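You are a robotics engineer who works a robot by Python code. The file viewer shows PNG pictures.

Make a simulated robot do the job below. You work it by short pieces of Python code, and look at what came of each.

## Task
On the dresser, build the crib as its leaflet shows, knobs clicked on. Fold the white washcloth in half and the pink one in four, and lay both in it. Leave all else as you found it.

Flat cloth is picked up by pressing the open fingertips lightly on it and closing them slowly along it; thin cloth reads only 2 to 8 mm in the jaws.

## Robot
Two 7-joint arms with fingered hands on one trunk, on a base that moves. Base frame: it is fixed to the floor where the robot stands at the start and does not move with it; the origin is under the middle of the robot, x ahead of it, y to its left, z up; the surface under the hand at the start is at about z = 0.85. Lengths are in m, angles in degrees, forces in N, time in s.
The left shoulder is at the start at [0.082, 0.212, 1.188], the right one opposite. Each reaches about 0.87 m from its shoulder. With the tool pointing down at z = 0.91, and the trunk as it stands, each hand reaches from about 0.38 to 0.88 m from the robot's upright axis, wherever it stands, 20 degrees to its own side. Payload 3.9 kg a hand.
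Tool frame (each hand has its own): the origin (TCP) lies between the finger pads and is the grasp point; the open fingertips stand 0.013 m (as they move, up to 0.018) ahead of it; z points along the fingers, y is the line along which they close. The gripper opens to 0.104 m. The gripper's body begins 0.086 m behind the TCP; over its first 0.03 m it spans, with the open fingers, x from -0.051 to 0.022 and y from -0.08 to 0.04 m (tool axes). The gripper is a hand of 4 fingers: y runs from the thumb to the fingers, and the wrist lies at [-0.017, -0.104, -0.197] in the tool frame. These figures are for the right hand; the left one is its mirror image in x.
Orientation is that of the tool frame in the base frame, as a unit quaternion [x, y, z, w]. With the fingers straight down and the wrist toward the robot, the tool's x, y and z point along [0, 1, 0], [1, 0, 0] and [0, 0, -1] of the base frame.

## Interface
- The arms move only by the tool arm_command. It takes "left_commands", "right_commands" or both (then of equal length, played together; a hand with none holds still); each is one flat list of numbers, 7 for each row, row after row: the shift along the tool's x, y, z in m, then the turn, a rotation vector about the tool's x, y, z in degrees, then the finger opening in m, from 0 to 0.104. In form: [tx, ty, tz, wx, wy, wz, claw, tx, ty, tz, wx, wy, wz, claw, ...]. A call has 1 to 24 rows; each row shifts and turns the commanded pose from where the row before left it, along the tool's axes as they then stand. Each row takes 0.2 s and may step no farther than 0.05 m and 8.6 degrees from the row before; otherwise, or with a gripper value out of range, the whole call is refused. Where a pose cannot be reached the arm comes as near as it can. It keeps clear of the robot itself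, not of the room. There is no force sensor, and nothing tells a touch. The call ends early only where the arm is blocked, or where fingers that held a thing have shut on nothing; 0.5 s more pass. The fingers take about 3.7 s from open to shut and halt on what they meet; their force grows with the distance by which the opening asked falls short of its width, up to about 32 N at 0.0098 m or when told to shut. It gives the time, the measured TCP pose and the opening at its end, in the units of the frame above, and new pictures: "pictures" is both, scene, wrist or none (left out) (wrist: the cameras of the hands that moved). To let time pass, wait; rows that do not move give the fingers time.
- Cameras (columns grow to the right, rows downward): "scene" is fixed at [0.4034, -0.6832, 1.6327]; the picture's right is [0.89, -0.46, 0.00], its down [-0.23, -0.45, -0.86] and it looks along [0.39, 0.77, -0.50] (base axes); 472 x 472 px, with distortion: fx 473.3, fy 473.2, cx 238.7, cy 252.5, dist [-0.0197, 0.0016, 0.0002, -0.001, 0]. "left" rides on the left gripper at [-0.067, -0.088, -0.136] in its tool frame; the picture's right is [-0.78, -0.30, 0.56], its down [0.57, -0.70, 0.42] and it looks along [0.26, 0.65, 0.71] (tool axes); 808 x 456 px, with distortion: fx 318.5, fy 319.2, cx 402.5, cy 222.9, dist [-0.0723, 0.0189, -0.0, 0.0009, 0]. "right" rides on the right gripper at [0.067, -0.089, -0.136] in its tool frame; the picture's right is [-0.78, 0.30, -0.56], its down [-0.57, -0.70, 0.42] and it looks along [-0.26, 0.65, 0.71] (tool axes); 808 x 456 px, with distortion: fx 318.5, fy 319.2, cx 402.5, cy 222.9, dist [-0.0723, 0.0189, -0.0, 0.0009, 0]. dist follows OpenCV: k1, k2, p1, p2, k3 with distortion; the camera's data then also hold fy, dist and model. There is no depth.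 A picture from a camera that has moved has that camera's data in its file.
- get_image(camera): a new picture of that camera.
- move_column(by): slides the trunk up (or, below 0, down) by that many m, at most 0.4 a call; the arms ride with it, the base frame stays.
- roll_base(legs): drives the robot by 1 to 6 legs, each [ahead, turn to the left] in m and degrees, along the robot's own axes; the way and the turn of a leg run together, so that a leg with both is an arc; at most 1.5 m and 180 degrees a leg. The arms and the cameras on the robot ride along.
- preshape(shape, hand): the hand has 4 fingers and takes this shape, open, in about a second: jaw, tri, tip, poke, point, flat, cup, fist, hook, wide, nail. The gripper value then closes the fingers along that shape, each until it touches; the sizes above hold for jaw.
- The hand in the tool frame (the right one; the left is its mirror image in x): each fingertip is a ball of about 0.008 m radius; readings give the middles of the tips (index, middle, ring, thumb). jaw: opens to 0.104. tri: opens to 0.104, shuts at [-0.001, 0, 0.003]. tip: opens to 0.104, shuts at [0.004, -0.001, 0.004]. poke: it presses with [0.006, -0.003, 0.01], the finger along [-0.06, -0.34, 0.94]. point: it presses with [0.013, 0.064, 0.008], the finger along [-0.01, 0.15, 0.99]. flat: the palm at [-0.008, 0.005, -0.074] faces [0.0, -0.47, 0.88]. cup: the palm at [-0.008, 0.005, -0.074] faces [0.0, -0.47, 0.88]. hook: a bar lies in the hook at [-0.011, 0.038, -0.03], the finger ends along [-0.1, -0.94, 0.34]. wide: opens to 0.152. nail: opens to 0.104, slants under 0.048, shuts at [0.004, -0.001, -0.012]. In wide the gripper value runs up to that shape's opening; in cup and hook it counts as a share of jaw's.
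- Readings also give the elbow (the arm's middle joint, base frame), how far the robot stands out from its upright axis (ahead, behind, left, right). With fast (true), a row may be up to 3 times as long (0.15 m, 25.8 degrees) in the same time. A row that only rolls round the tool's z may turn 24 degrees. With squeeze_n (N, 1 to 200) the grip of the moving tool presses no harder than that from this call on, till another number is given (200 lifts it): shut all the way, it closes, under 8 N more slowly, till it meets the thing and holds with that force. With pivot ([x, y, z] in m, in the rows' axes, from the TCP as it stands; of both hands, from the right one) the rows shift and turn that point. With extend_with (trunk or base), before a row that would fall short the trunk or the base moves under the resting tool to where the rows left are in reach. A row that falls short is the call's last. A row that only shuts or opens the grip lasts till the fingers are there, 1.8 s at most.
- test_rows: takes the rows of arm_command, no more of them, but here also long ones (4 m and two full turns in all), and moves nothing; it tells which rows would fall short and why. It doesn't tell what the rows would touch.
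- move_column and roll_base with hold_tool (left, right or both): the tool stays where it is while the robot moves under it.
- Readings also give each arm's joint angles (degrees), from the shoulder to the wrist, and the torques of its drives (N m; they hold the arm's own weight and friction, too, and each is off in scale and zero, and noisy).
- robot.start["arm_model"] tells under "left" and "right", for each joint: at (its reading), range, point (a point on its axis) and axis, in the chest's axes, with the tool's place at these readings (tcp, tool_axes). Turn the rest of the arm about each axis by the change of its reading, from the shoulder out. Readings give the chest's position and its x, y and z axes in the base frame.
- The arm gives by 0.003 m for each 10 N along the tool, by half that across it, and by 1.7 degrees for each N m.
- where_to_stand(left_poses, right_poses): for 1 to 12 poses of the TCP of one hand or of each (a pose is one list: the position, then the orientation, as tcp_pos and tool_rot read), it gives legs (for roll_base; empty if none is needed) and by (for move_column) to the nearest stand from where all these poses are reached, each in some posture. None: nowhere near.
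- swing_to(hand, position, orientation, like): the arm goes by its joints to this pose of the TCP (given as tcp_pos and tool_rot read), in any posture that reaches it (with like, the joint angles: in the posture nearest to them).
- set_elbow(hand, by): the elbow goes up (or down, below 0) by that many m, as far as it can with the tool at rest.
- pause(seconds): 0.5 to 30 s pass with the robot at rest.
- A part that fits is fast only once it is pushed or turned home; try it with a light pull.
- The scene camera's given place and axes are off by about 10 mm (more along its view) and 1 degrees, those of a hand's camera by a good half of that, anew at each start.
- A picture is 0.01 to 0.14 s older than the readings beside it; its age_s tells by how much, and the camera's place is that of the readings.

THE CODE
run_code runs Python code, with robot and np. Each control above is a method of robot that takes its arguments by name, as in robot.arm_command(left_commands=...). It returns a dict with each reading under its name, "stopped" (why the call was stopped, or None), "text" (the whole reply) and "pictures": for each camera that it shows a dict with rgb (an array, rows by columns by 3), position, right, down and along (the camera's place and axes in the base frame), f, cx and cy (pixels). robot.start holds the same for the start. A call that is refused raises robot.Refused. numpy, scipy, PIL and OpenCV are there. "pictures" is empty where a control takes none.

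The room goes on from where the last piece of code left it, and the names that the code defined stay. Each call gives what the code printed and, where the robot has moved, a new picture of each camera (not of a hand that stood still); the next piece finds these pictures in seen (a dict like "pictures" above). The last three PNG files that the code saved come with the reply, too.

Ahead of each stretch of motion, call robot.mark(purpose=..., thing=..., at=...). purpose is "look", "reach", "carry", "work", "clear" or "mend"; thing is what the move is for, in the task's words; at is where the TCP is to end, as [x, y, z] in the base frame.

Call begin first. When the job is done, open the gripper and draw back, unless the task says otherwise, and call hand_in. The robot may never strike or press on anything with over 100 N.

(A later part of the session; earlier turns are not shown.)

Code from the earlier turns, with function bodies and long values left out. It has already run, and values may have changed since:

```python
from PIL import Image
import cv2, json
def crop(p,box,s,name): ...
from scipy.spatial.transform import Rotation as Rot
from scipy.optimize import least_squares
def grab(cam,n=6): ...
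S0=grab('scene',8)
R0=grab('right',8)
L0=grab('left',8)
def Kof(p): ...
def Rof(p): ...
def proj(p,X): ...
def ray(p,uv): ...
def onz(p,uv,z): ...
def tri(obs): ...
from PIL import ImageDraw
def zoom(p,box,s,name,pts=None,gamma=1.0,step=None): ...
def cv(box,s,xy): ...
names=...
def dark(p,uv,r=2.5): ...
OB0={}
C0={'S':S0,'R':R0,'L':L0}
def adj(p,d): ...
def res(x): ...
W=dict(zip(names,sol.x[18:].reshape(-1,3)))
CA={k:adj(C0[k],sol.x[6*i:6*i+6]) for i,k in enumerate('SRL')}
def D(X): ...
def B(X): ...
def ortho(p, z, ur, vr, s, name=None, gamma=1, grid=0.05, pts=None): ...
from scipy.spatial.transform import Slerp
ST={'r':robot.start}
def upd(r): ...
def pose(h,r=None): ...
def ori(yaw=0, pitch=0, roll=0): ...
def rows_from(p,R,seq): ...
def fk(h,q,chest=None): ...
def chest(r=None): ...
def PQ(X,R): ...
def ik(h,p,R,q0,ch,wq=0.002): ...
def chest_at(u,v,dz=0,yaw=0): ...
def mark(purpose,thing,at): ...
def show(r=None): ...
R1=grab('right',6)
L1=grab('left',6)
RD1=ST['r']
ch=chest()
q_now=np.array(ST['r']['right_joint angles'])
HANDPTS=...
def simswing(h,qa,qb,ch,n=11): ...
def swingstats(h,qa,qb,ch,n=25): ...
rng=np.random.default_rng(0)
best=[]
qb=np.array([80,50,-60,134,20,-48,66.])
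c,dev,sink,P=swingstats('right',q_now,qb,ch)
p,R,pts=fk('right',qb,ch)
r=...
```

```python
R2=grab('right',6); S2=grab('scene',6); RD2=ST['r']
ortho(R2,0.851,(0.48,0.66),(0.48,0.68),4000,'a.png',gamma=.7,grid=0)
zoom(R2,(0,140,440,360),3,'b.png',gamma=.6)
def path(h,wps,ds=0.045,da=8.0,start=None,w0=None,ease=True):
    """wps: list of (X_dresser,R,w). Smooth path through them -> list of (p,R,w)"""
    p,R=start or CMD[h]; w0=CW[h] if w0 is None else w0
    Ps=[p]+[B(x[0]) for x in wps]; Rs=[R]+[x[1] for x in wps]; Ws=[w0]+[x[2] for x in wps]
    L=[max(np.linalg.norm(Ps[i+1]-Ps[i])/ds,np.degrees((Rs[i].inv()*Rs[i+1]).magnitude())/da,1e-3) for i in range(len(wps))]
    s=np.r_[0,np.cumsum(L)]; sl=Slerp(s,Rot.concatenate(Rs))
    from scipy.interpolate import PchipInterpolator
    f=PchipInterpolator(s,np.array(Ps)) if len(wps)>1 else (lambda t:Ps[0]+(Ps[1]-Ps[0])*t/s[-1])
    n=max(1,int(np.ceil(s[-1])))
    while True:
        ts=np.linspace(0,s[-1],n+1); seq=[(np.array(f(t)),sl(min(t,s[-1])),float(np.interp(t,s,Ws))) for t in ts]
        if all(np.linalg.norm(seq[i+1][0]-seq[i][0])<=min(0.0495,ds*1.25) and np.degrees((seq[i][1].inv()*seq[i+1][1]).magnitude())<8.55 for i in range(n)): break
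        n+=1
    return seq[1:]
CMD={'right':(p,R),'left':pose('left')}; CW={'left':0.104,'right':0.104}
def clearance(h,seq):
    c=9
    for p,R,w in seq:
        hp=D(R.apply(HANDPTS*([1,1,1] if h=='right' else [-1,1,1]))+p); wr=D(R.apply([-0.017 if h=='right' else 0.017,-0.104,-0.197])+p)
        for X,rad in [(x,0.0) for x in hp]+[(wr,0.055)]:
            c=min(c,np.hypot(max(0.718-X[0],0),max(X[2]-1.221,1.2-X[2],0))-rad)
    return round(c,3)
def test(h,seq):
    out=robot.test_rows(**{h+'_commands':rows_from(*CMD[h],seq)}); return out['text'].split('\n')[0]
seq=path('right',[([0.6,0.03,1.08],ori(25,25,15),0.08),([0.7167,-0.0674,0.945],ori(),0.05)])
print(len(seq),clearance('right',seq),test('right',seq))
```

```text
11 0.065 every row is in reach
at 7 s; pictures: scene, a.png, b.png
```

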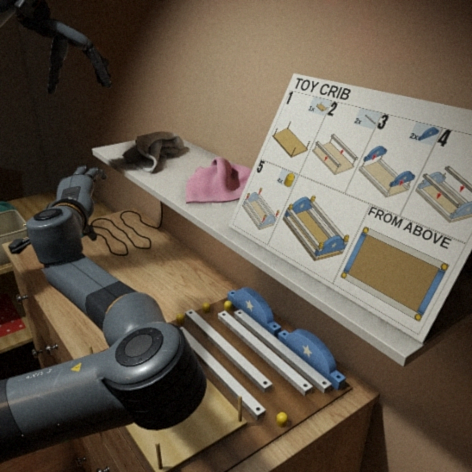

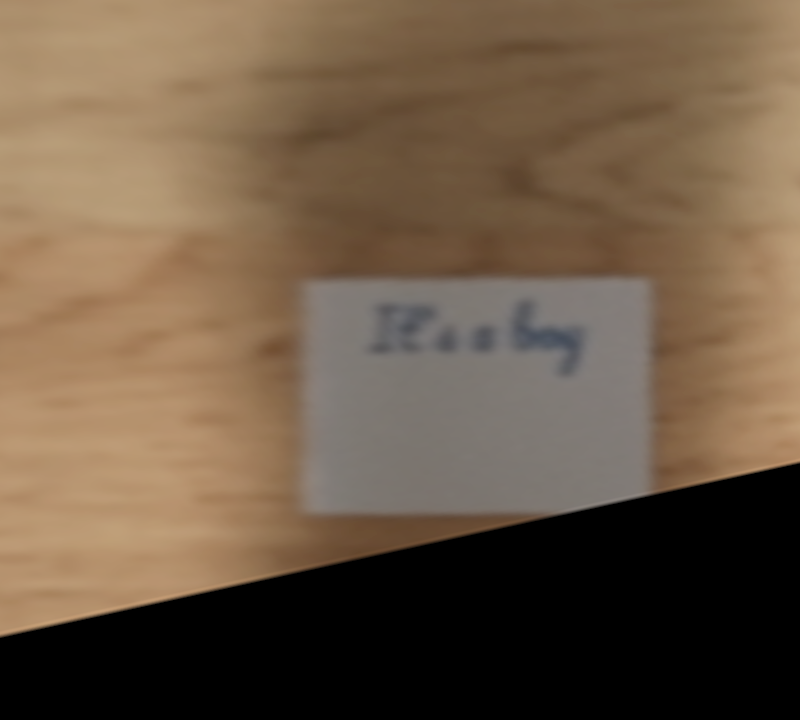

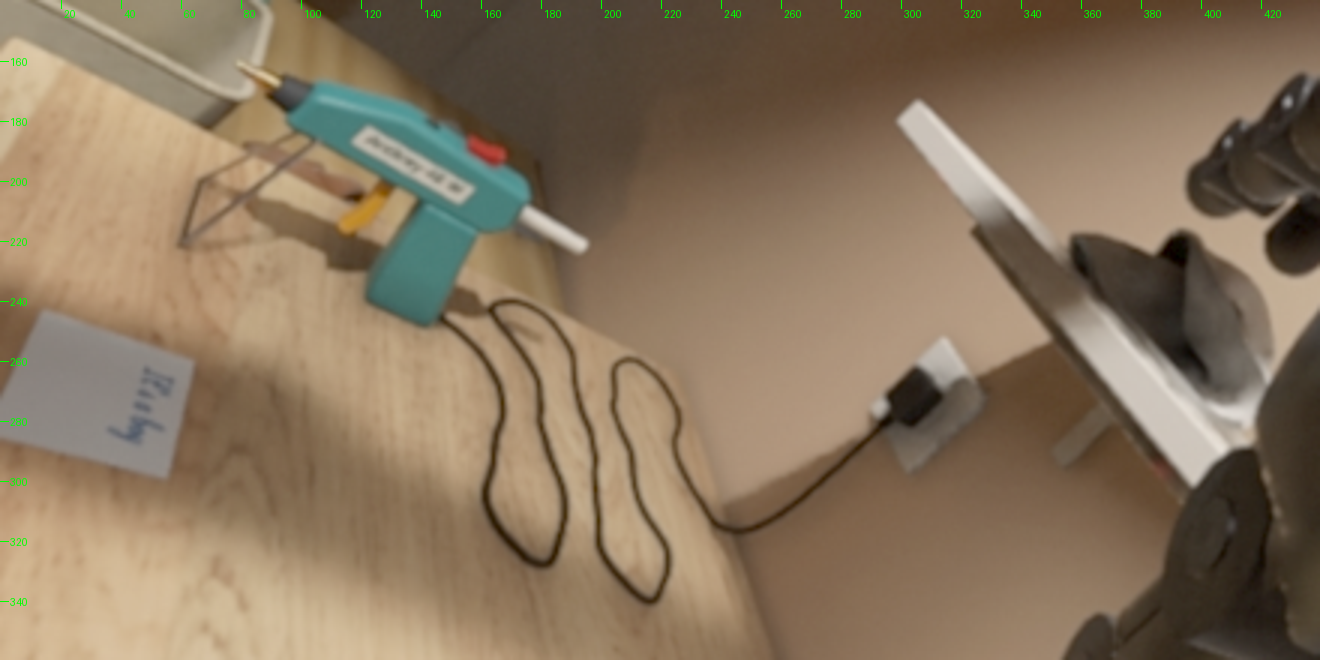

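```python
print(D(R2['position']))
zoom(R2,(290,160,560,456),4.5,'a.png',gamma=.55)
for uv in [(325,216),(386,296),(354,293),(368,278)]:
    d=D(ray(R2,uv)); c=D(R2['position'])
    print(uv,[ (c+d*(u-c[0])/d[0]).round(3) for u in (0.72,0.75,0.8,0.96)])
```

```text
[0.41762834 0.05537998 1.2389    ]
(325, 216) [array([0.72 , 0.415, 1.193]), array([0.75 , 0.451, 1.189]), array([0.8  , 0.51 , 1.181]), array([0.96 , 0.701, 1.157])]
(386, 296) [array([0.72 , 0.246, 1.193]), array([0.75 , 0.265, 1.189]), array([0.8  , 0.296, 1.181]), array([0.96 , 0.397, 1.157])]
(354, 293) [array([0.72 , 0.279, 1.166]), array([0.75 , 0.301, 1.159]), array([0.8  , 0.338, 1.146]), array([0.96 , 0.456, 1.108])]
(368, 278) [array([0.72 , 0.281, 1.189]), array([0.75 , 0.303, 1.185]), array([0.8  , 0.34 , 1.176]), array([0.96, 0.46, 1.15])]
at 7 s; pictures: a.png
```

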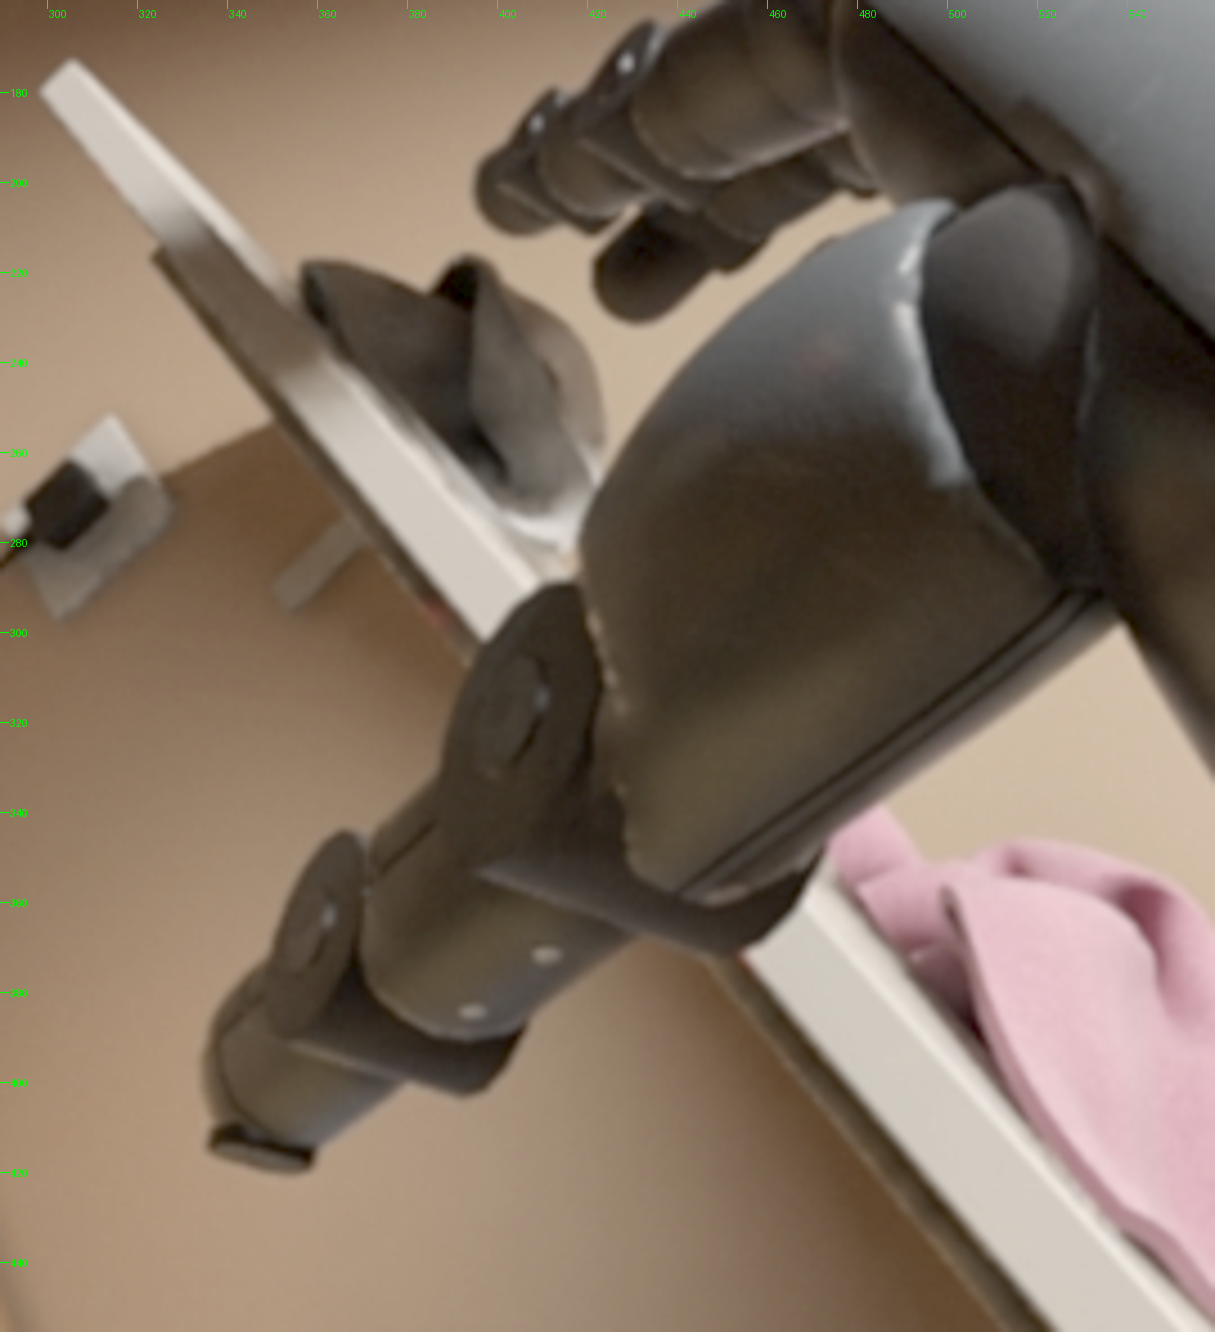

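```python
LOG=[]
def run(seqs,pictures='none',**kw):
    """seqs: {hand: [(p,R,w)...]}"""
    n=max(len(s) for s in seqs.values())
    seqs={h:list(s)+[s[-1]]*(n-len(s)) for h,s in seqs.items()}
    for i in range(0,n,24):
        args={h+'_commands':rows_from(*CMD[h],s[i:i+24]) for h,s in seqs.items()}
        r=upd(robot.arm_command(pictures=pictures,**args,**kw))
        for h,s in seqs.items():
            l=s[i:i+24][-1]; CMD[h]=(l[0],l[1]); CW[h]=l[2]
        extra=[l for l in r['text'].split('\n') if ('short' in l or 'block' in l or 'stop' in l)]
        if r['stopped'] or extra:
            print('!!',r['stopped'],extra)
            for h in seqs: CMD[h]=pose(h)
            break
    for h in seqs:
        p,R=pose(h); print(h,'at',D(p).round(4),'err mm',(D(p-CMD[h][0])*1000).round(1),'deg',D(np.degrees((R*CMD[h][1].inv()).as_rotvec())).round(2),'w',r[h+'_gripper_width'],'q',r[h+'_joint angles'],'elb',D(r[h+'_elbow']).round(2),'t',r['time'])
    return r
def go(h,wps,ds=0.045,da=8.0,**kw): return run({h:path(h,wps,ds,da)},**kw)
r=run({'right':seq}); print(r['right_fingertips'])
R3=grab('right',6); S3=grab('scene',6); RD3=ST['r']
zoom(R3,(0,0,808,456),1.8,'a.png',pts=proj(R3,[W[n] for n in names]))
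```

```text
right at [ 0.717  -0.0672  0.944 ] err mm [ 0.3  0.2 -1. ] deg [ 0.04  0.48 -0.14] w 0.0513 q [88.7, 57.7, -92.1, 115.9, 53.3, -65.9, 89.6] elb [ 0.45 -0.39  1.21] t 9.3
[[0.0102, 0.0342, 0.004], [-0.0111, 0.0337, 0.0041], [-0.0322, 0.0336, 0.0004], [0.0001, -0.0329, 0.0032]]
at 9 s; pictures: scene, right, a.png
```

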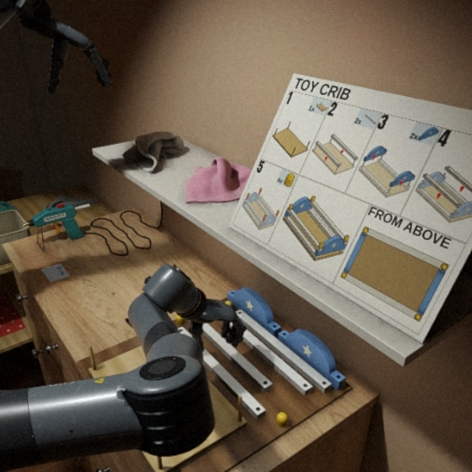

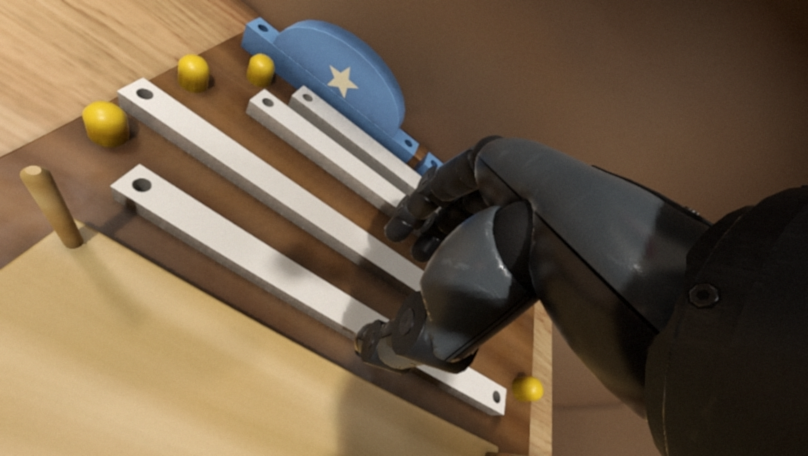

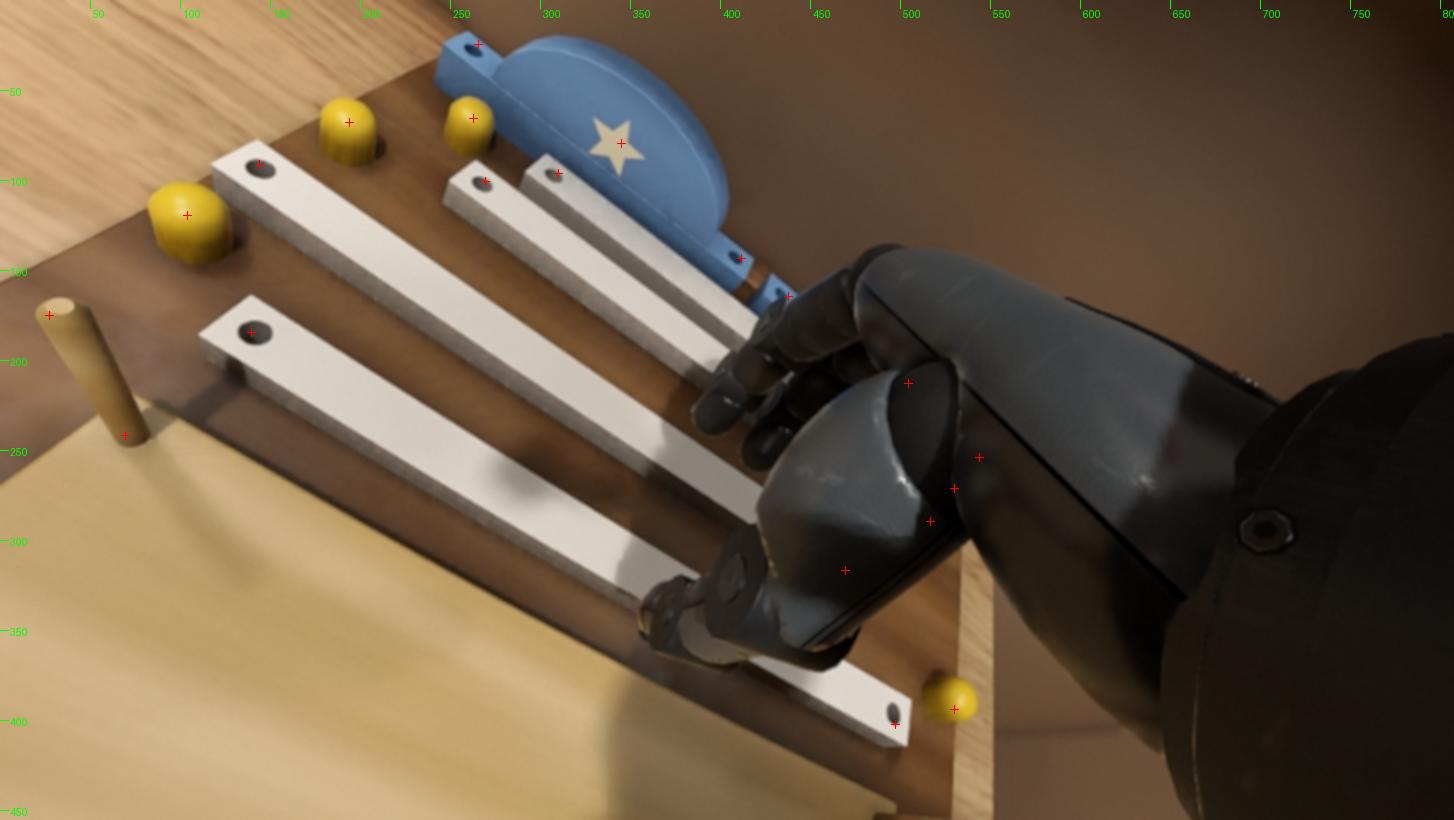

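```python
def tipsW(h,r=None):
    r=r or ST['r']; p,R=pose(h,r); return R.apply(r[h+'_fingertips'])+p
def circ(cam,X,rad,n=24):
    d=X-cam['position']; d/=np.linalg.norm(d); a=np.cross(d,[0,0,1.]); a/=np.linalg.norm(a); b=np.cross(d,a)
    return [X+rad*(np.cos(t)*a+np.sin(t)*b) for t in np.linspace(0,2*np.pi,n,endpoint=False)]
def zoomd(p,box,s,name,dots=None,gamma=1.0,lines=None):
    zoom(p,box,s,name,gamma=gamma); im=Image.open(name); d=ImageDraw.Draw(im)
    f=lambda u,v:((u+.5-box[0])*s,(v+.5-box[1])*s)
    for u,v in (dots if dots is not None else []):
        x,y=f(u,v); d.ellipse([x-1,y-1,x+1,y+1],fill=(255,0,0))
    for L in (lines or []): d.line([f(*q) for q in L],fill=(255,0,0))
    im.save(name)
zoomd(R3,(320,170,560,430),5,'a.png',dots=proj(R3,sum([circ(R3,X,0.008) for X in tipsW('right')],[])),gamma=.6)
zoomd(R1,(320,170,560,430),5,'b.png',dots=proj(R1,sum([circ(R1,X,0.008) for X in tipsW('right',RD1)],[])),gamma=.6)
zoom(R3,(10,10,330,270),4.5,'c.png')
```

```text
at 9 s; pictures: a.png, b.png, c.png
```

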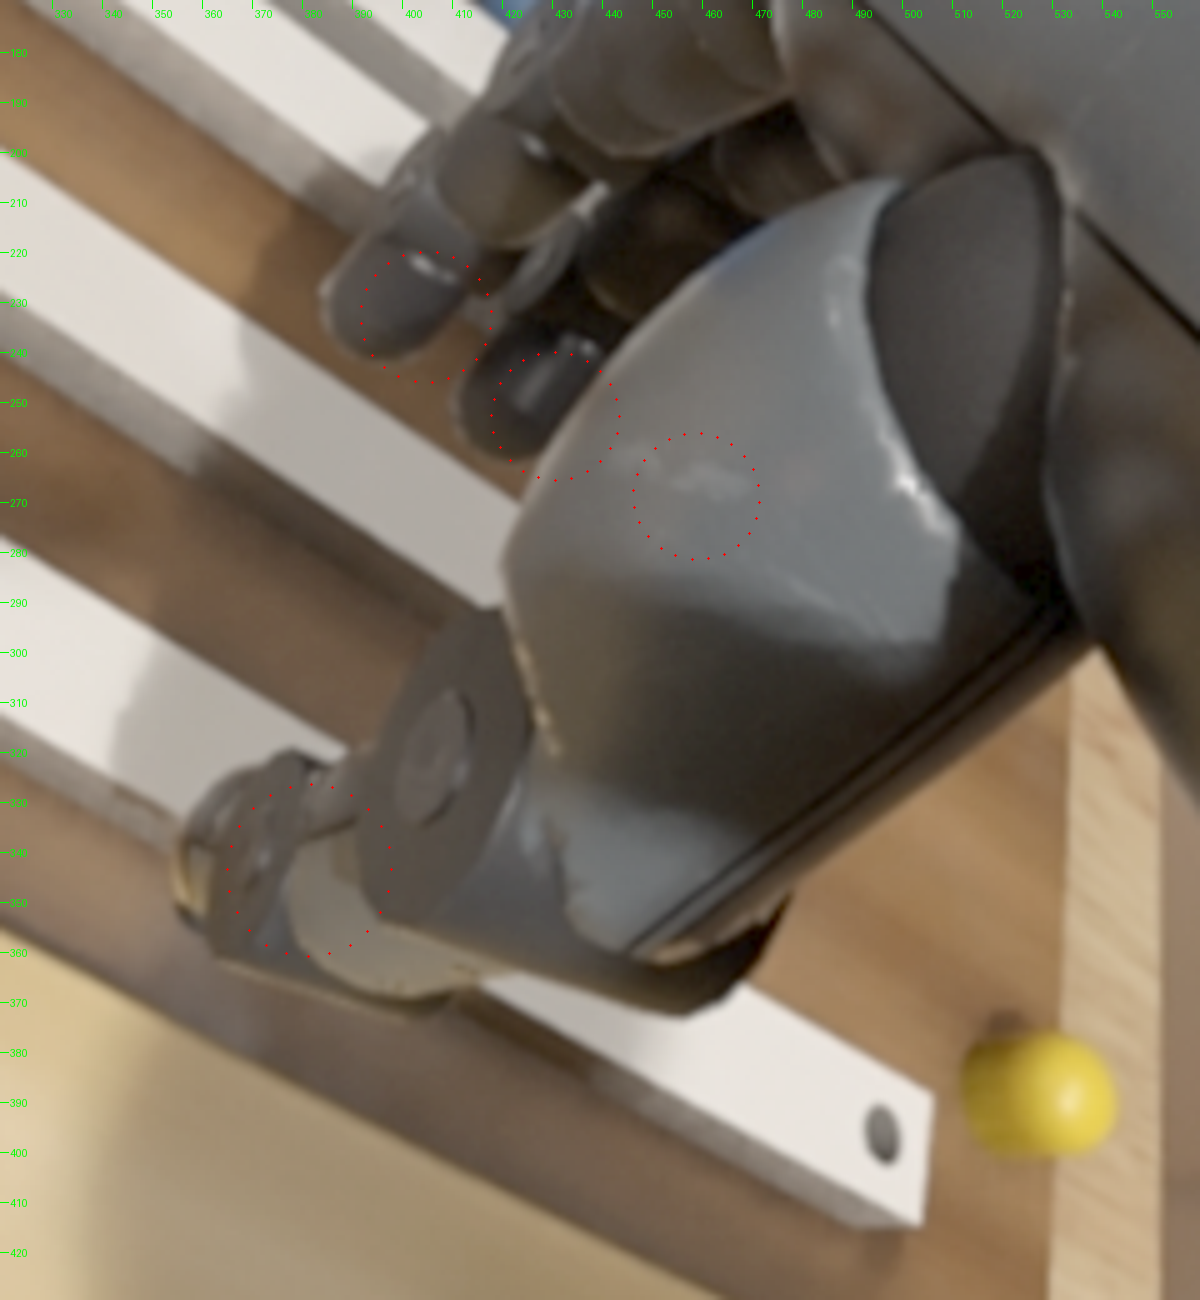

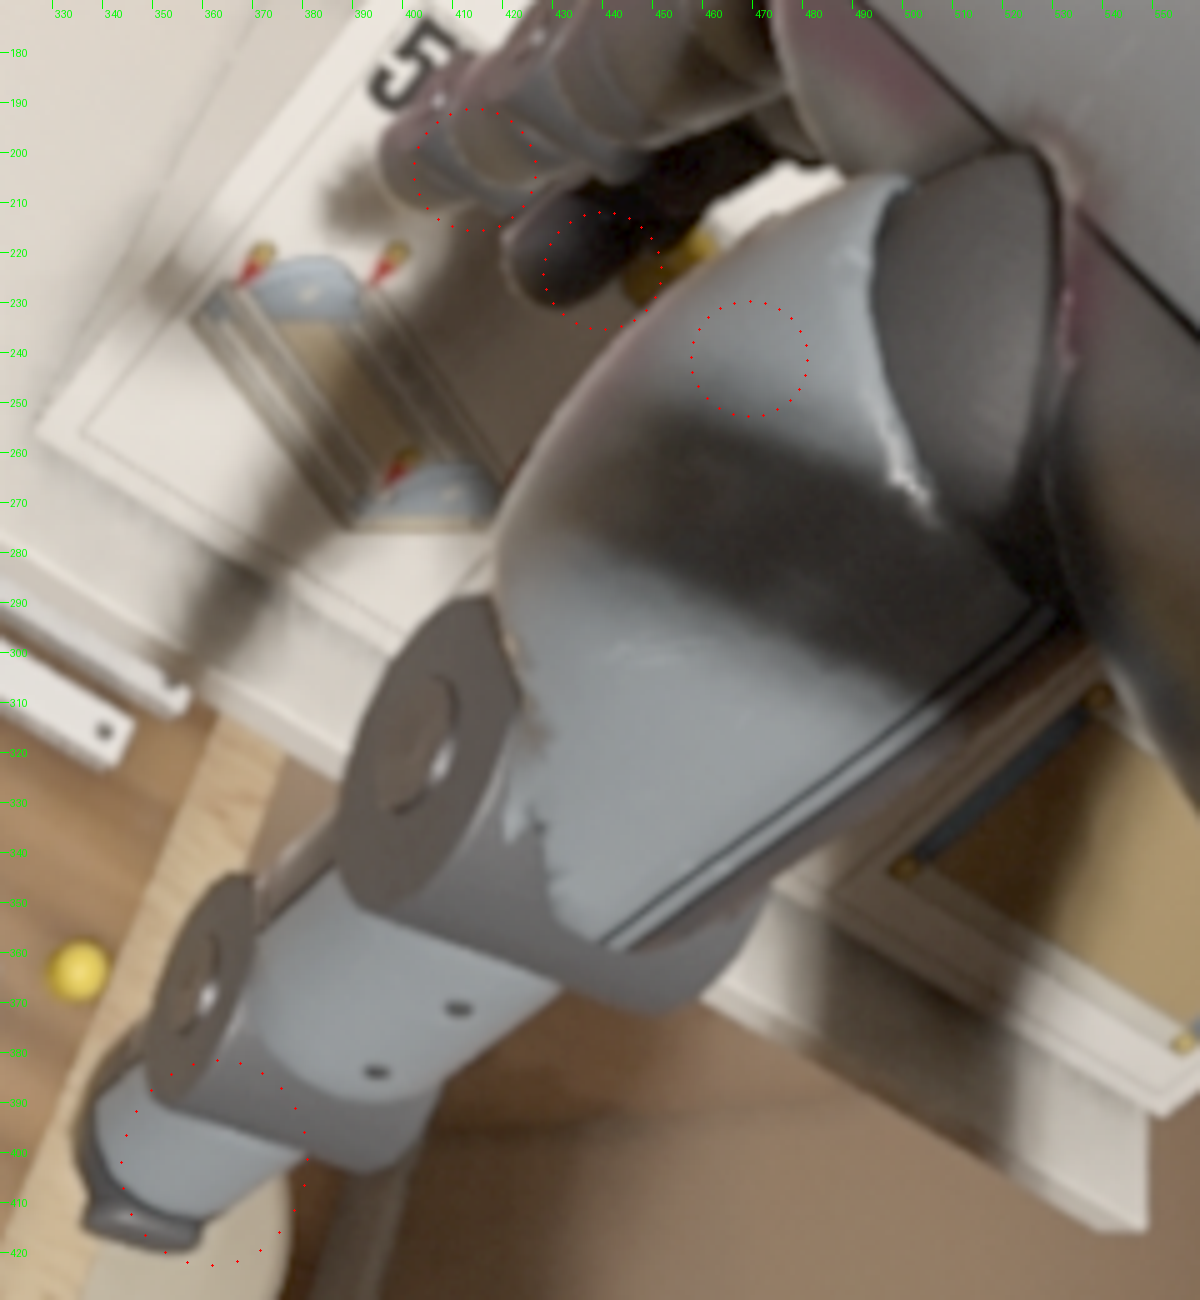

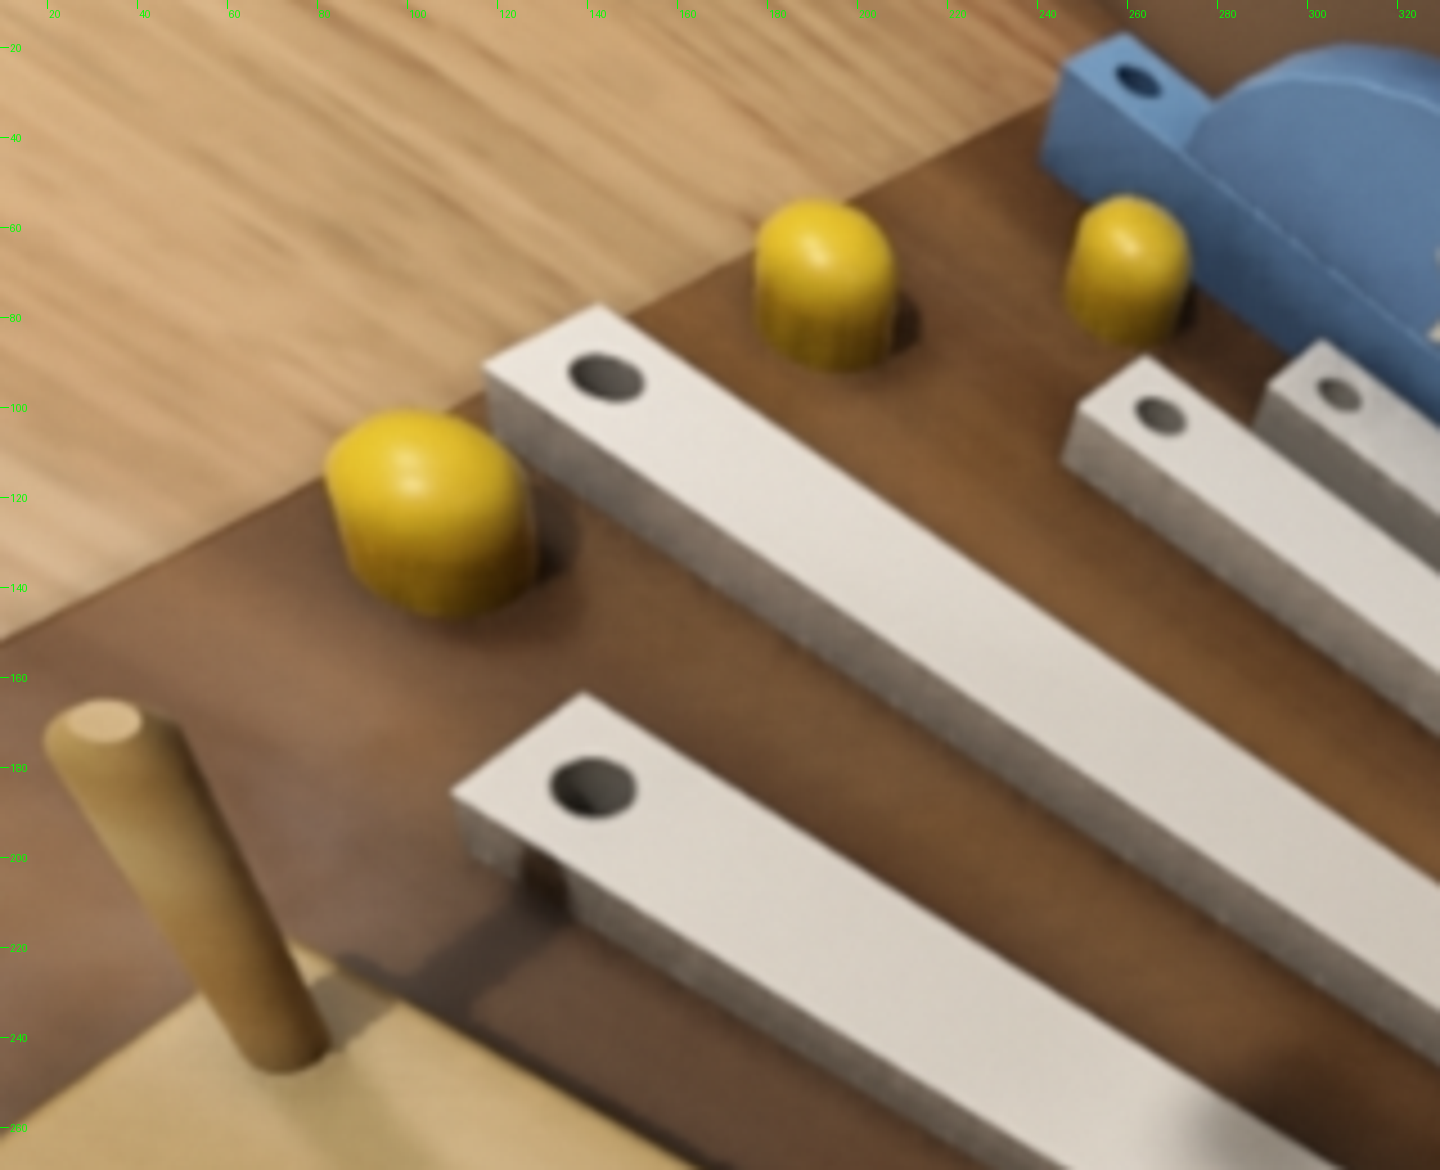

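```python
from scipy import ndimage as ndi
def hole(p,uv,rad,up=4,bright=False,frac=0.72):
    """centroid + ellipse of a dark hole near uv; rad = search radius px"""
    R=int(rad+3); u0,v0=np.round(uv).astype(int); g=p['rgb'].astype(np.float32).mean(2)
    pa=cv2.getRectSubPix(g,(2*R+1,2*R+1),(float(u0),float(v0))); pa=cv2.resize(pa,None,fx=up,fy=up,interpolation=cv2.INTER_CUBIC)
    if bright: pa=255-pa
    yy,xx=np.mgrid[:pa.shape[0],:pa.shape[1]]; X=(xx+.5)/up-.5-R+u0; Y=(yy+.5)/up-.5-R+v0
    d=np.hypot(X-uv[0],Y-uv[1]); top=np.percentile(pa[d<rad],80); lo=np.percentile(pa[d<max(1.5,rad*0.4)],50)
    m=pa<lo+0.55*(top-lo); lab,n=ndi.label(m); k=lab[np.unravel_index(np.argmin(d+1e3*(~m)),d.shape)]
    mm=ndi.binary_fill_holes(lab==k); return np.array([X[mm].mean(),Y[mm].mean()]),mm.sum()/up/up
# views: name -> (hand or 'scene', picture, reading)
def camtool(h,pic,rd):
    return pic
NOM={'right':None,'left':None}
def nominal(h):
    ps=[];Rs=[]
    for c,rd in ([(R0,robot.start),(R1,RD1),(R2,RD2),(R3,RD3)] if h=='right' else [(L0,robot.start),(L1,RD1)]):
        p,R=pose(h,rd); ps.append(R.inv().apply(c['position']-p)); Rs.append(R.inv()*Rot.from_matrix(Rof(c).T))
    print(np.round(ps,4)); return np.mean(ps,0),Rot.concatenate(Rs).mean()
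NOM['right']=nominal('right'); NOM['left']=nominal('left')
VIEWS={'S0':('scene',S0,dict((n,o['S']) for n,o in OB0.items())),'R0':('right',R0,dict((n,o['R']) for n,o in OB0.items())),'L0':('left',L0,dict((n,o['L']) for n,o in OB0.items() if 'L' in o))}
o={}
for n,xy,rad in (('r1L',(593,787),12),('r2L',(606,378),11),('r3L',(1160,416),8),('r4L',(1339,395),7),('bAL',(1138,81),7)):
    o[n],a=hole(R3,cv((10,10),4.5,xy),rad); print(n,o[n],cv((10,10),4.5,xy),a)
o['r1R'],a=hole(R3,cv((320,170),5,(882,1134)),7); print(o['r1R'],cv((320,170),5,(882,1134)))
o['bAR'],a=hole(R3,(409,142.5),5); print(o['bAR'],a)
o['tFL']=cv((10,10),4.5,(105,721)); o['sA']=np.array([342,80.5])
VIEWS['R3']=('right',R3,o)
for vn,pic,key in (('R1',R1,'R'),('L1',L1,'L')):
    o={}
    # carry the first correction over to predict
    Rc=Rof(CA[key])@Rof(C0[key]).T; dp=Rof(C0[key])@(CA[key]['position']-C0[key]['position'])
    q=dict(pic); M=Rc@Rof(pic); q['right'],q['down'],q['along']=M; q['position']=pic['position']+Rof(pic).T@dp
    for n in ['r1L','r1R','r2L','r2R','r3L','r3R']:
        uv=proj(q,W[n])[0]
        if uv[0]>800: continue
        u2=dark(pic,dark(pic,uv,3.2),2.8); print(vn,n,uv.round(1),(u2-uv).round(2)); o[n]=u2
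    VIEWS[vn]=('right' if key=='R' else 'left',pic,o)
zoomd(L1,(280,160,500,456),4.5,'a.png',dots=proj(L1,sum([circ(L1,X,0.008) for X in tipsW('left',RD1)],[])),gamma=.6)
```

```text
[[ 0.0665 -0.088  -0.137 ]
 [ 0.0664 -0.0883 -0.137 ]
 [ 0.0665 -0.0885 -0.1367]
 [ 0.0664 -0.0884 -0.1371]]
[[-0.0665 -0.0887 -0.137 ]
 [-0.0666 -0.0889 -0.1369]]
r1L [141.30619403 184.68156716] [141.27777778 184.38888889] 209.375
r2L [144.24101527  93.55750225] [144.16666667  93.5       ] 139.125
r3L [267.37413495 102.00108131] [267.27777778 101.94444444] 72.25
r4L [307.07156918  97.17168166] [307.05555556  97.27777778] 55.5625
bAL [262.4084375  27.68125  ] [262.38888889  27.5       ] 50.0
[496.04851399 396.65799825] [495.9 396.3]
[407.98344948 142.72212544] 35.875
R1 r1L [170.  285.4] [0.44 1.61]
R1 r1R [311.5 363.9] [0.6  1.29]
R1 r2L [169.1 248. ] [0.33 1.3 ]
R1 r2R [305.1 327.8] [0.53 1.3 ]
R1 r3L [217.9 239.6] [0.41 1.24]
R1 r3R [339.7 314.7] [0.69 1.26]
L1 r1L [654.3 274.7] [1.59 0.25]
L1 r2L [609.2 264.1] [ 1.41 -0.05]
L1 r2R [770.4 168. ] [ 2.68 -0.23]
L1 r3L [612.8 223.5] [ 1.4  -0.34]
L1 r3R [766.7 128. ] [ 2.46 -0.55]
at 9 s; pictures: a.png
```

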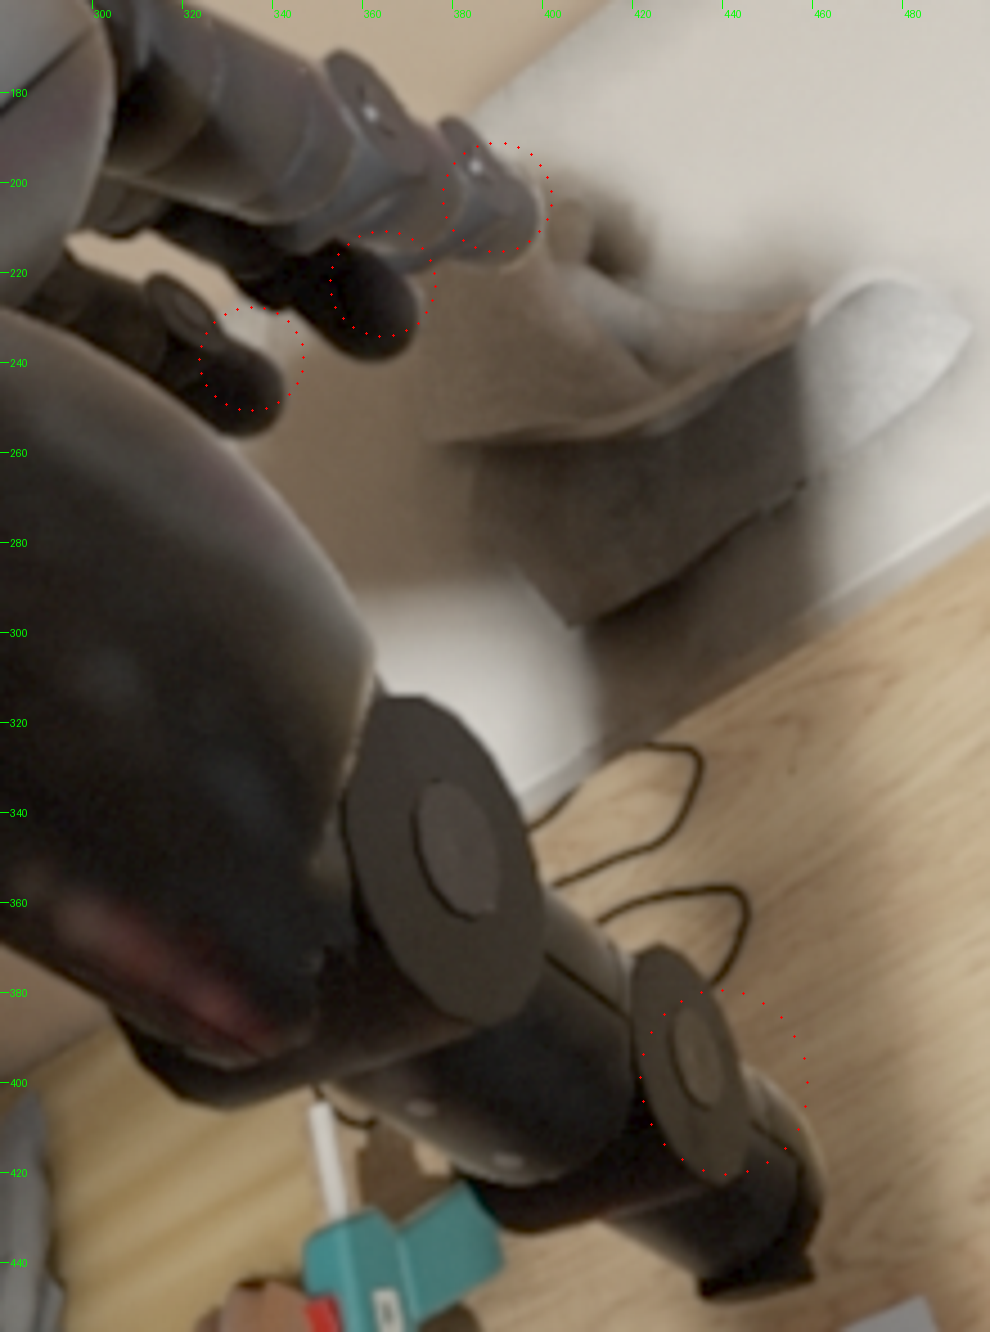

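```python
def mkcam(base,pos,R):
    q=dict(base); M=R.as_matrix().T; q['position']=np.array(pos); q['right'],q['down'],q['along']=M; return q
def toolof(h,pic):
    """tool pose that the told camera pose implies"""
    pn,Rn=NOM[h]; R=Rot.from_matrix(Rof(pic).T)*Rn.inv(); return pic['position']-R.apply(pn),R
def he(h,d):
    pn,Rn=NOM[h]; return pn+d[:3],Rot.from_rotvec(d[3:])*Rn
TIPOBS={'right':[(RD3['right_fingertips'][0],(396.5,229),1),(RD3['right_fingertips'][1],(422.5,248.7),1),(RD1['right_fingertips'][0],(407,200),1),(RD1['right_fingertips'][1],(431.7,219.4),1),(RD1['right_fingertips'][3],(353,397),5)],
        'left':[(RD1['left_fingertips'][0],(388.3,207),1),(RD1['left_fingertips'][1],(360.8,228),1),(RD1['left_fingertips'][2],(331,245),1),(RD1['left_fingertips'][3],(442,422),5)]}
MIRR=[((411,371),(372.5,405.5)),((395,384),(392,417.3))]
PIC={'right':R3,'left':L1}
def BA():
    vn=[k for k in VIEWS if VIEWS[k][0]!='scene']; nv=len(vn); tl={k:toolof(VIEWS[k][0],VIEWS[k][1]) for k in vn}
    def unpack(x): return x[:6],{'right':x[6:12],'left':x[12:18]},x[18:18+6*nv].reshape(-1,6),x[18+6*nv:24+6*nv].reshape(2,3),x[24+6*nv:].reshape(-1,3)
    def cams(x):
        ds,dh,dv,M,X=unpack(x); C={'S0':adj(S0,ds)}
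        for i,k in enumerate(vn):
            h=VIEWS[k][0]; p,R=tl[k]; p=p+dv[i,:3]; R=Rot.from_rotvec(dv[i,3:])*R; pc,Rc=he(h,dh[h]); C[k]=mkcam(VIEWS[k][1],p+R.apply(pc),R*Rc)
        return C
    def res(x,pr=False):
        ds,dh,dv,M,X=unpack(x); C=cams(x); r=[]
        for k,(h,pic,o) in VIEWS.items():
            idx=[names.index(n) for n in o]; e=proj(C[k],X[idx])-np.array(list(o.values()))
            sg=np.array([0.15 if i<12 else 0.5 if i<22 else 1.0 for i in idx])*(2 if k=='R3' else 1)
            if pr: print(k,np.abs(e).max(0).round(2))
            r+=list((e/sg[:,None]).ravel())
        r+=list(ds[:3]/.007)+list(ds[3:]/.012)+list((dv[:,:3]/.002).ravel())+list((dv[:,3:]/.004).ravel())
        for h in dh:
            r+=list(dh[h][:3]/.004)+list(dh[h][3:]/.008); c=mkcam(PIC[h],*he(h,dh[h]))
            for T,uv,s in TIPOBS[h]:
                e=proj(c,T)[0]-uv; r+=list(e/s)
                if pr: print(h,'tip',e.round(1))
            for j,m in enumerate(MIRR): r+=list((proj(c,M[j]*([1,1,1] if h=='right' else [-1,1,1]))[0]-m[0 if h=='right' else 1])/1.0)
        r+=list((M[:,0]-0.009)/.003)
        for a,b in ((0,8),(8,12),(14,18),(18,22)): r+=list((X[a:b,2]-X[a:b,2].mean())/.0002)
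        r+=list(((X[14:18,:2]-X[18:22,:2])/.0002).ravel())
        L=np.array([np.linalg.norm(X[i]-X[j]) for i,j in ((0,1),(2,3),(4,5),(6,7),(14,16),(15,17))]); r+=list((L-L.mean())/.0001)
        L=np.array([np.linalg.norm(X[i]-X[j]) for i,j in ((8,9),(10,11),(14,15),(16,17))]); r+=list((L-L.mean())/.0001)
        r+=[(X[14]-X[16])@(X[14]-X[15])/.3/.0001]
        return np.array(r)
    x0=np.r_[np.zeros(18+6*nv),[0.009,-0.06,-0.04,0.009,-0.06,-0.03],np.array([W[n] for n in names]).ravel()]
    s=least_squares(res,x0,x_scale=0.001); res(s.x,True); ds,dh,dv,M,X=unpack(s.x)
    cov=np.linalg.inv(s.jac.T@s.jac); sd=np.sqrt(np.diag(cov))
    print('cost',s.cost,'scene',ds.round(4)); print({h:dh[h].round(4) for h in dh},sd[6:18].round(4)); print(dict(zip(vn,dv.round(4)))); print(M.round(4))
    return ds,dh,dict(zip(names,X)),cams(s.x)
DS,DH,W,CB=BA()
for n in names: print(n,D(W[n]).round(4))
```

```text
S0 [0.86 0.53]
R0 [0.3  0.45]
L0 [0.6  0.23]
R3 [0.34 1.38]
R1 [0.09 0.11]
L1 [0.09 0.17]
right tip [-0.1  0.1]
right tip [ 0.1 -0.2]
right tip [-0.8  0.1]
right tip [0.5 0.6]
right tip [ 1.5 -0.9]
left tip [-0.5  0.3]
left tip [ 0.6 -0.8]
left tip [ 0.1 -0.4]
left tip [-2.1 -2. ]
cost 30.274817784138047 scene [ 0.0065  0.0077  0.0044 -0.0047  0.001   0.0078]
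{'right': array([-0.0045, -0.0014, -0.0017, -0.0098,  0.0068,  0.0125]), 'left': array([-0.0005,  0.0076,  0.007 , -0.0036,  0.0045, -0.0001])} [0.0008 0.0011 0.0013 0.0029 0.0027 0.0032 0.0009 0.001  0.0012 0.0033
 0.003  0.0034]
{'R0': array([-0.0014, -0.0017,  0.0015,  0.0013, -0.0003, -0.0016]), 'L0': array([ 0.0002,  0.001 , -0.0017,  0.0002,  0.0001,  0.0004]), 'R3': array([-0.0004, -0.0002,  0.0001,  0.002 , -0.003 ,  0.0015]), 'R1': array([ 0.0001, -0.0004,  0.0012,  0.0004, -0.0004, -0.0018]), 'L1': array([ 0.001 ,  0.0007, -0.0015,  0.0016,  0.0008,  0.002 ])}
[[ 0.0086 -0.0581 -0.0521]
 [ 0.0076 -0.061  -0.0429]]
r1L [0.7198 0.0838 0.8717]
r1R [ 0.7187 -0.2248  0.8717]
r2L [0.7774 0.1307 0.8717]
r2R [ 0.7764 -0.1779  0.8717]
r3L [0.8432 0.0729 0.8716]
r3R [ 0.8411 -0.2356  0.8716]
r4L [0.8804 0.0533 0.8717]
r4R [ 0.879  -0.2553  0.8717]
bAL [0.9103 0.1251 0.8818]
bAR [ 0.9096 -0.0529  0.8818]
bBL [ 0.9095 -0.0893  0.8818]
bBR [ 0.9089 -0.2674  0.8817]
sA [0.8987 0.0357 0.8981]
sB [ 0.8987 -0.1784  0.8973]
tFL [0.6739 0.0841 0.9365]
tNL [0.4958 0.0849 0.9364]
tFR [ 0.6725 -0.2244  0.9364]
tNR [ 0.4944 -0.2237  0.9364]
fFL [0.6739 0.0841 0.8706]
fNL [0.4958 0.0849 0.8706]
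fFR [ 0.6725 -0.2245  0.8705]
fNR [ 0.4944 -0.2237  0.8705]
k1 [0.7448 0.1299 0.8682]
k2 [0.8251 0.13   0.8684]
k3 [0.8771 0.1013 0.8688]
k4 [ 0.7436 -0.2707  0.8677]
at 9 s; pictures: none, as the robot has not moved
```

```python
def cam(h,pic):
    if h=='scene': return adj(pic,DS)
    p,R=toolof(h,pic); pc,Rc=he(h,DH[h]); return mkcam(pic,p+R.apply(pc),R*Rc)
c=CB['R3']; f=lambda xy:cv((10,10),4.5,xy)
def zof(c,X,uv):
    s=least_squares(lambda z:proj(c,[X[0],X[1],z[0]])[0]-uv,[X[2]]); return s.x[0],s.fun.round(1)
for t,b,z in (((452,792),(472,863),.8717),((1078,403),(1061,459),.8717),((1061,65),(1039,159),.8818),((484,367),(490,436),.8717)):
    X=onz(c,f(t),z); print(D(X).round(4),zof(c,X,f(b)))
print('rail corners',D(onz(c,f((452,792)),.8717)).round(4),D(onz(c,f((584,691)),.8717)).round(4))
print('hole',np.linalg.norm(onz(c,f((549,787)),.8717)-onz(c,f((637,787)),.8717)),np.linalg.norm(onz(c,f((593,757)),.8717)-onz(c,f((593,818)),.8717)))
T=W['tFL']; print('post top z',zof(c,T,f((105,721))))
def cyl(X,rad,z0,z1,n=24): return [np.array([X[0]+rad*np.cos(t),X[1]+rad*np.sin(t),z]) for z in (z0,z1) for t in np.linspace(0,2*np.pi,n,endpoint=False)]
dots=cyl(T,0.004,0.869,0.934)+cyl(T,0.002,0.938,0.938)
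for k in ('k1','k2','k3'): dots+=cyl(W[k],0.011,0.856,0.874)+cyl(W[k],0.005,0.881,0.881)
zoomd(c,(10,40,290,260),5,'a.png',dots=proj(c,dots))
```

```text
[0.7091 0.0944 0.8717] (np.float64(0.8523371686866553), array([-0.6,  0.1]))
[0.833  0.0841 0.8717] (np.float64(0.8563492116157374), array([0.1, 0. ]))
[0.8984 0.1357 0.8818] (np.float64(0.8584212623544788), array([-0.1, -0. ]))
[0.7665 0.141  0.8717] (np.float64(0.8570347626525405), array([ 0.7, -0.1]))
rail corners [0.7091 0.0944 0.8717] [0.7311 0.0946 0.8717]
hole 0.009842663310505444 0.009683010490709043
post top z (np.float64(0.9372377865621264), array([-0.4,  0.3]))
at 9 s; pictures: a.png
```

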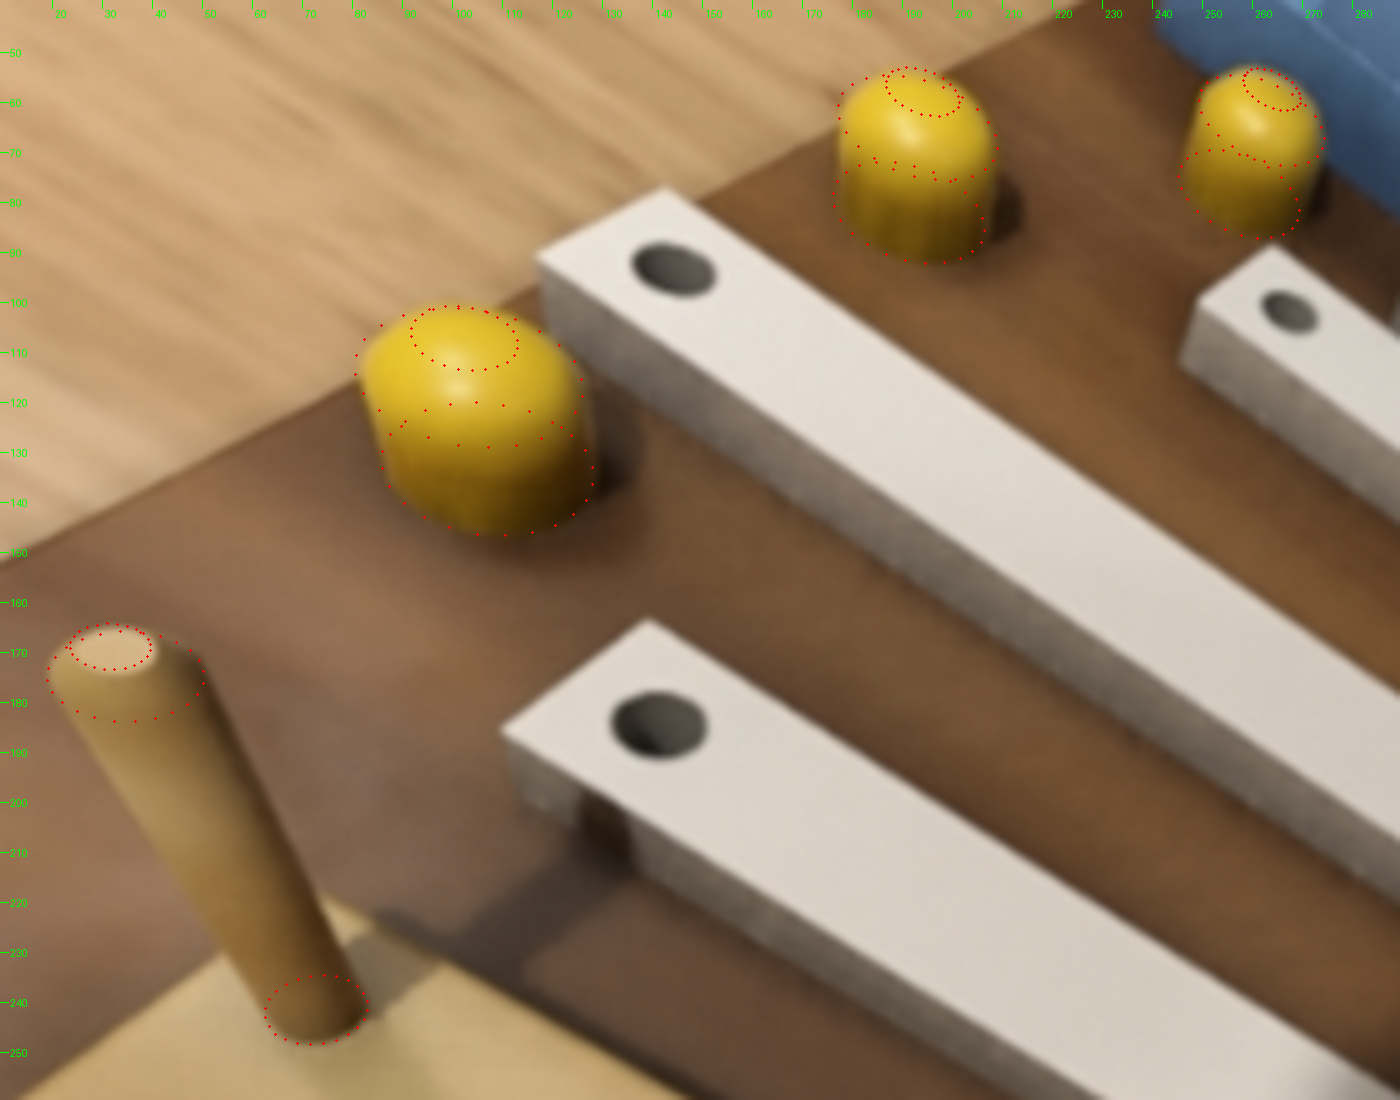

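```python
mark('reach','crib rail',[0.7193,-0.067,0.871])
go('right',[([0.7193,-0.067,0.90],ori(-0.2),0.032),([0.7193,-0.067,0.871],ori(-0.2),0.032)],ds=0.018)
R4=grab('right',4); RD4=ST['r']; print(RD4['right_fingertips'])
c=cam('right',R4)
zoomd(c,(0,0,808,456),1.8,'a.png',dots=proj(c,[W[n] for n in names]+sum([circ(c,X,0.008) for X in tipsW('right')],[])),gamma=.8)
```

```text
right at [ 0.7196 -0.0665  0.8708] err mm [ 0.3  0.5 -0.2] deg [0.01 0.16 0.22] w 0.0309 q [82.2, 53.0, -96.6, 111.3, 43.1, -61.8, 94.2] elb [ 0.46 -0.38  1.18] t 10.7
[[0.0094, 0.0232, 0.0036], [-0.0107, 0.0241, 0.0033], [-0.0322, 0.0242, -0.0001], [0.0002, -0.0226, 0.0032]]
at 11 s; pictures: scene, right, a.png
```

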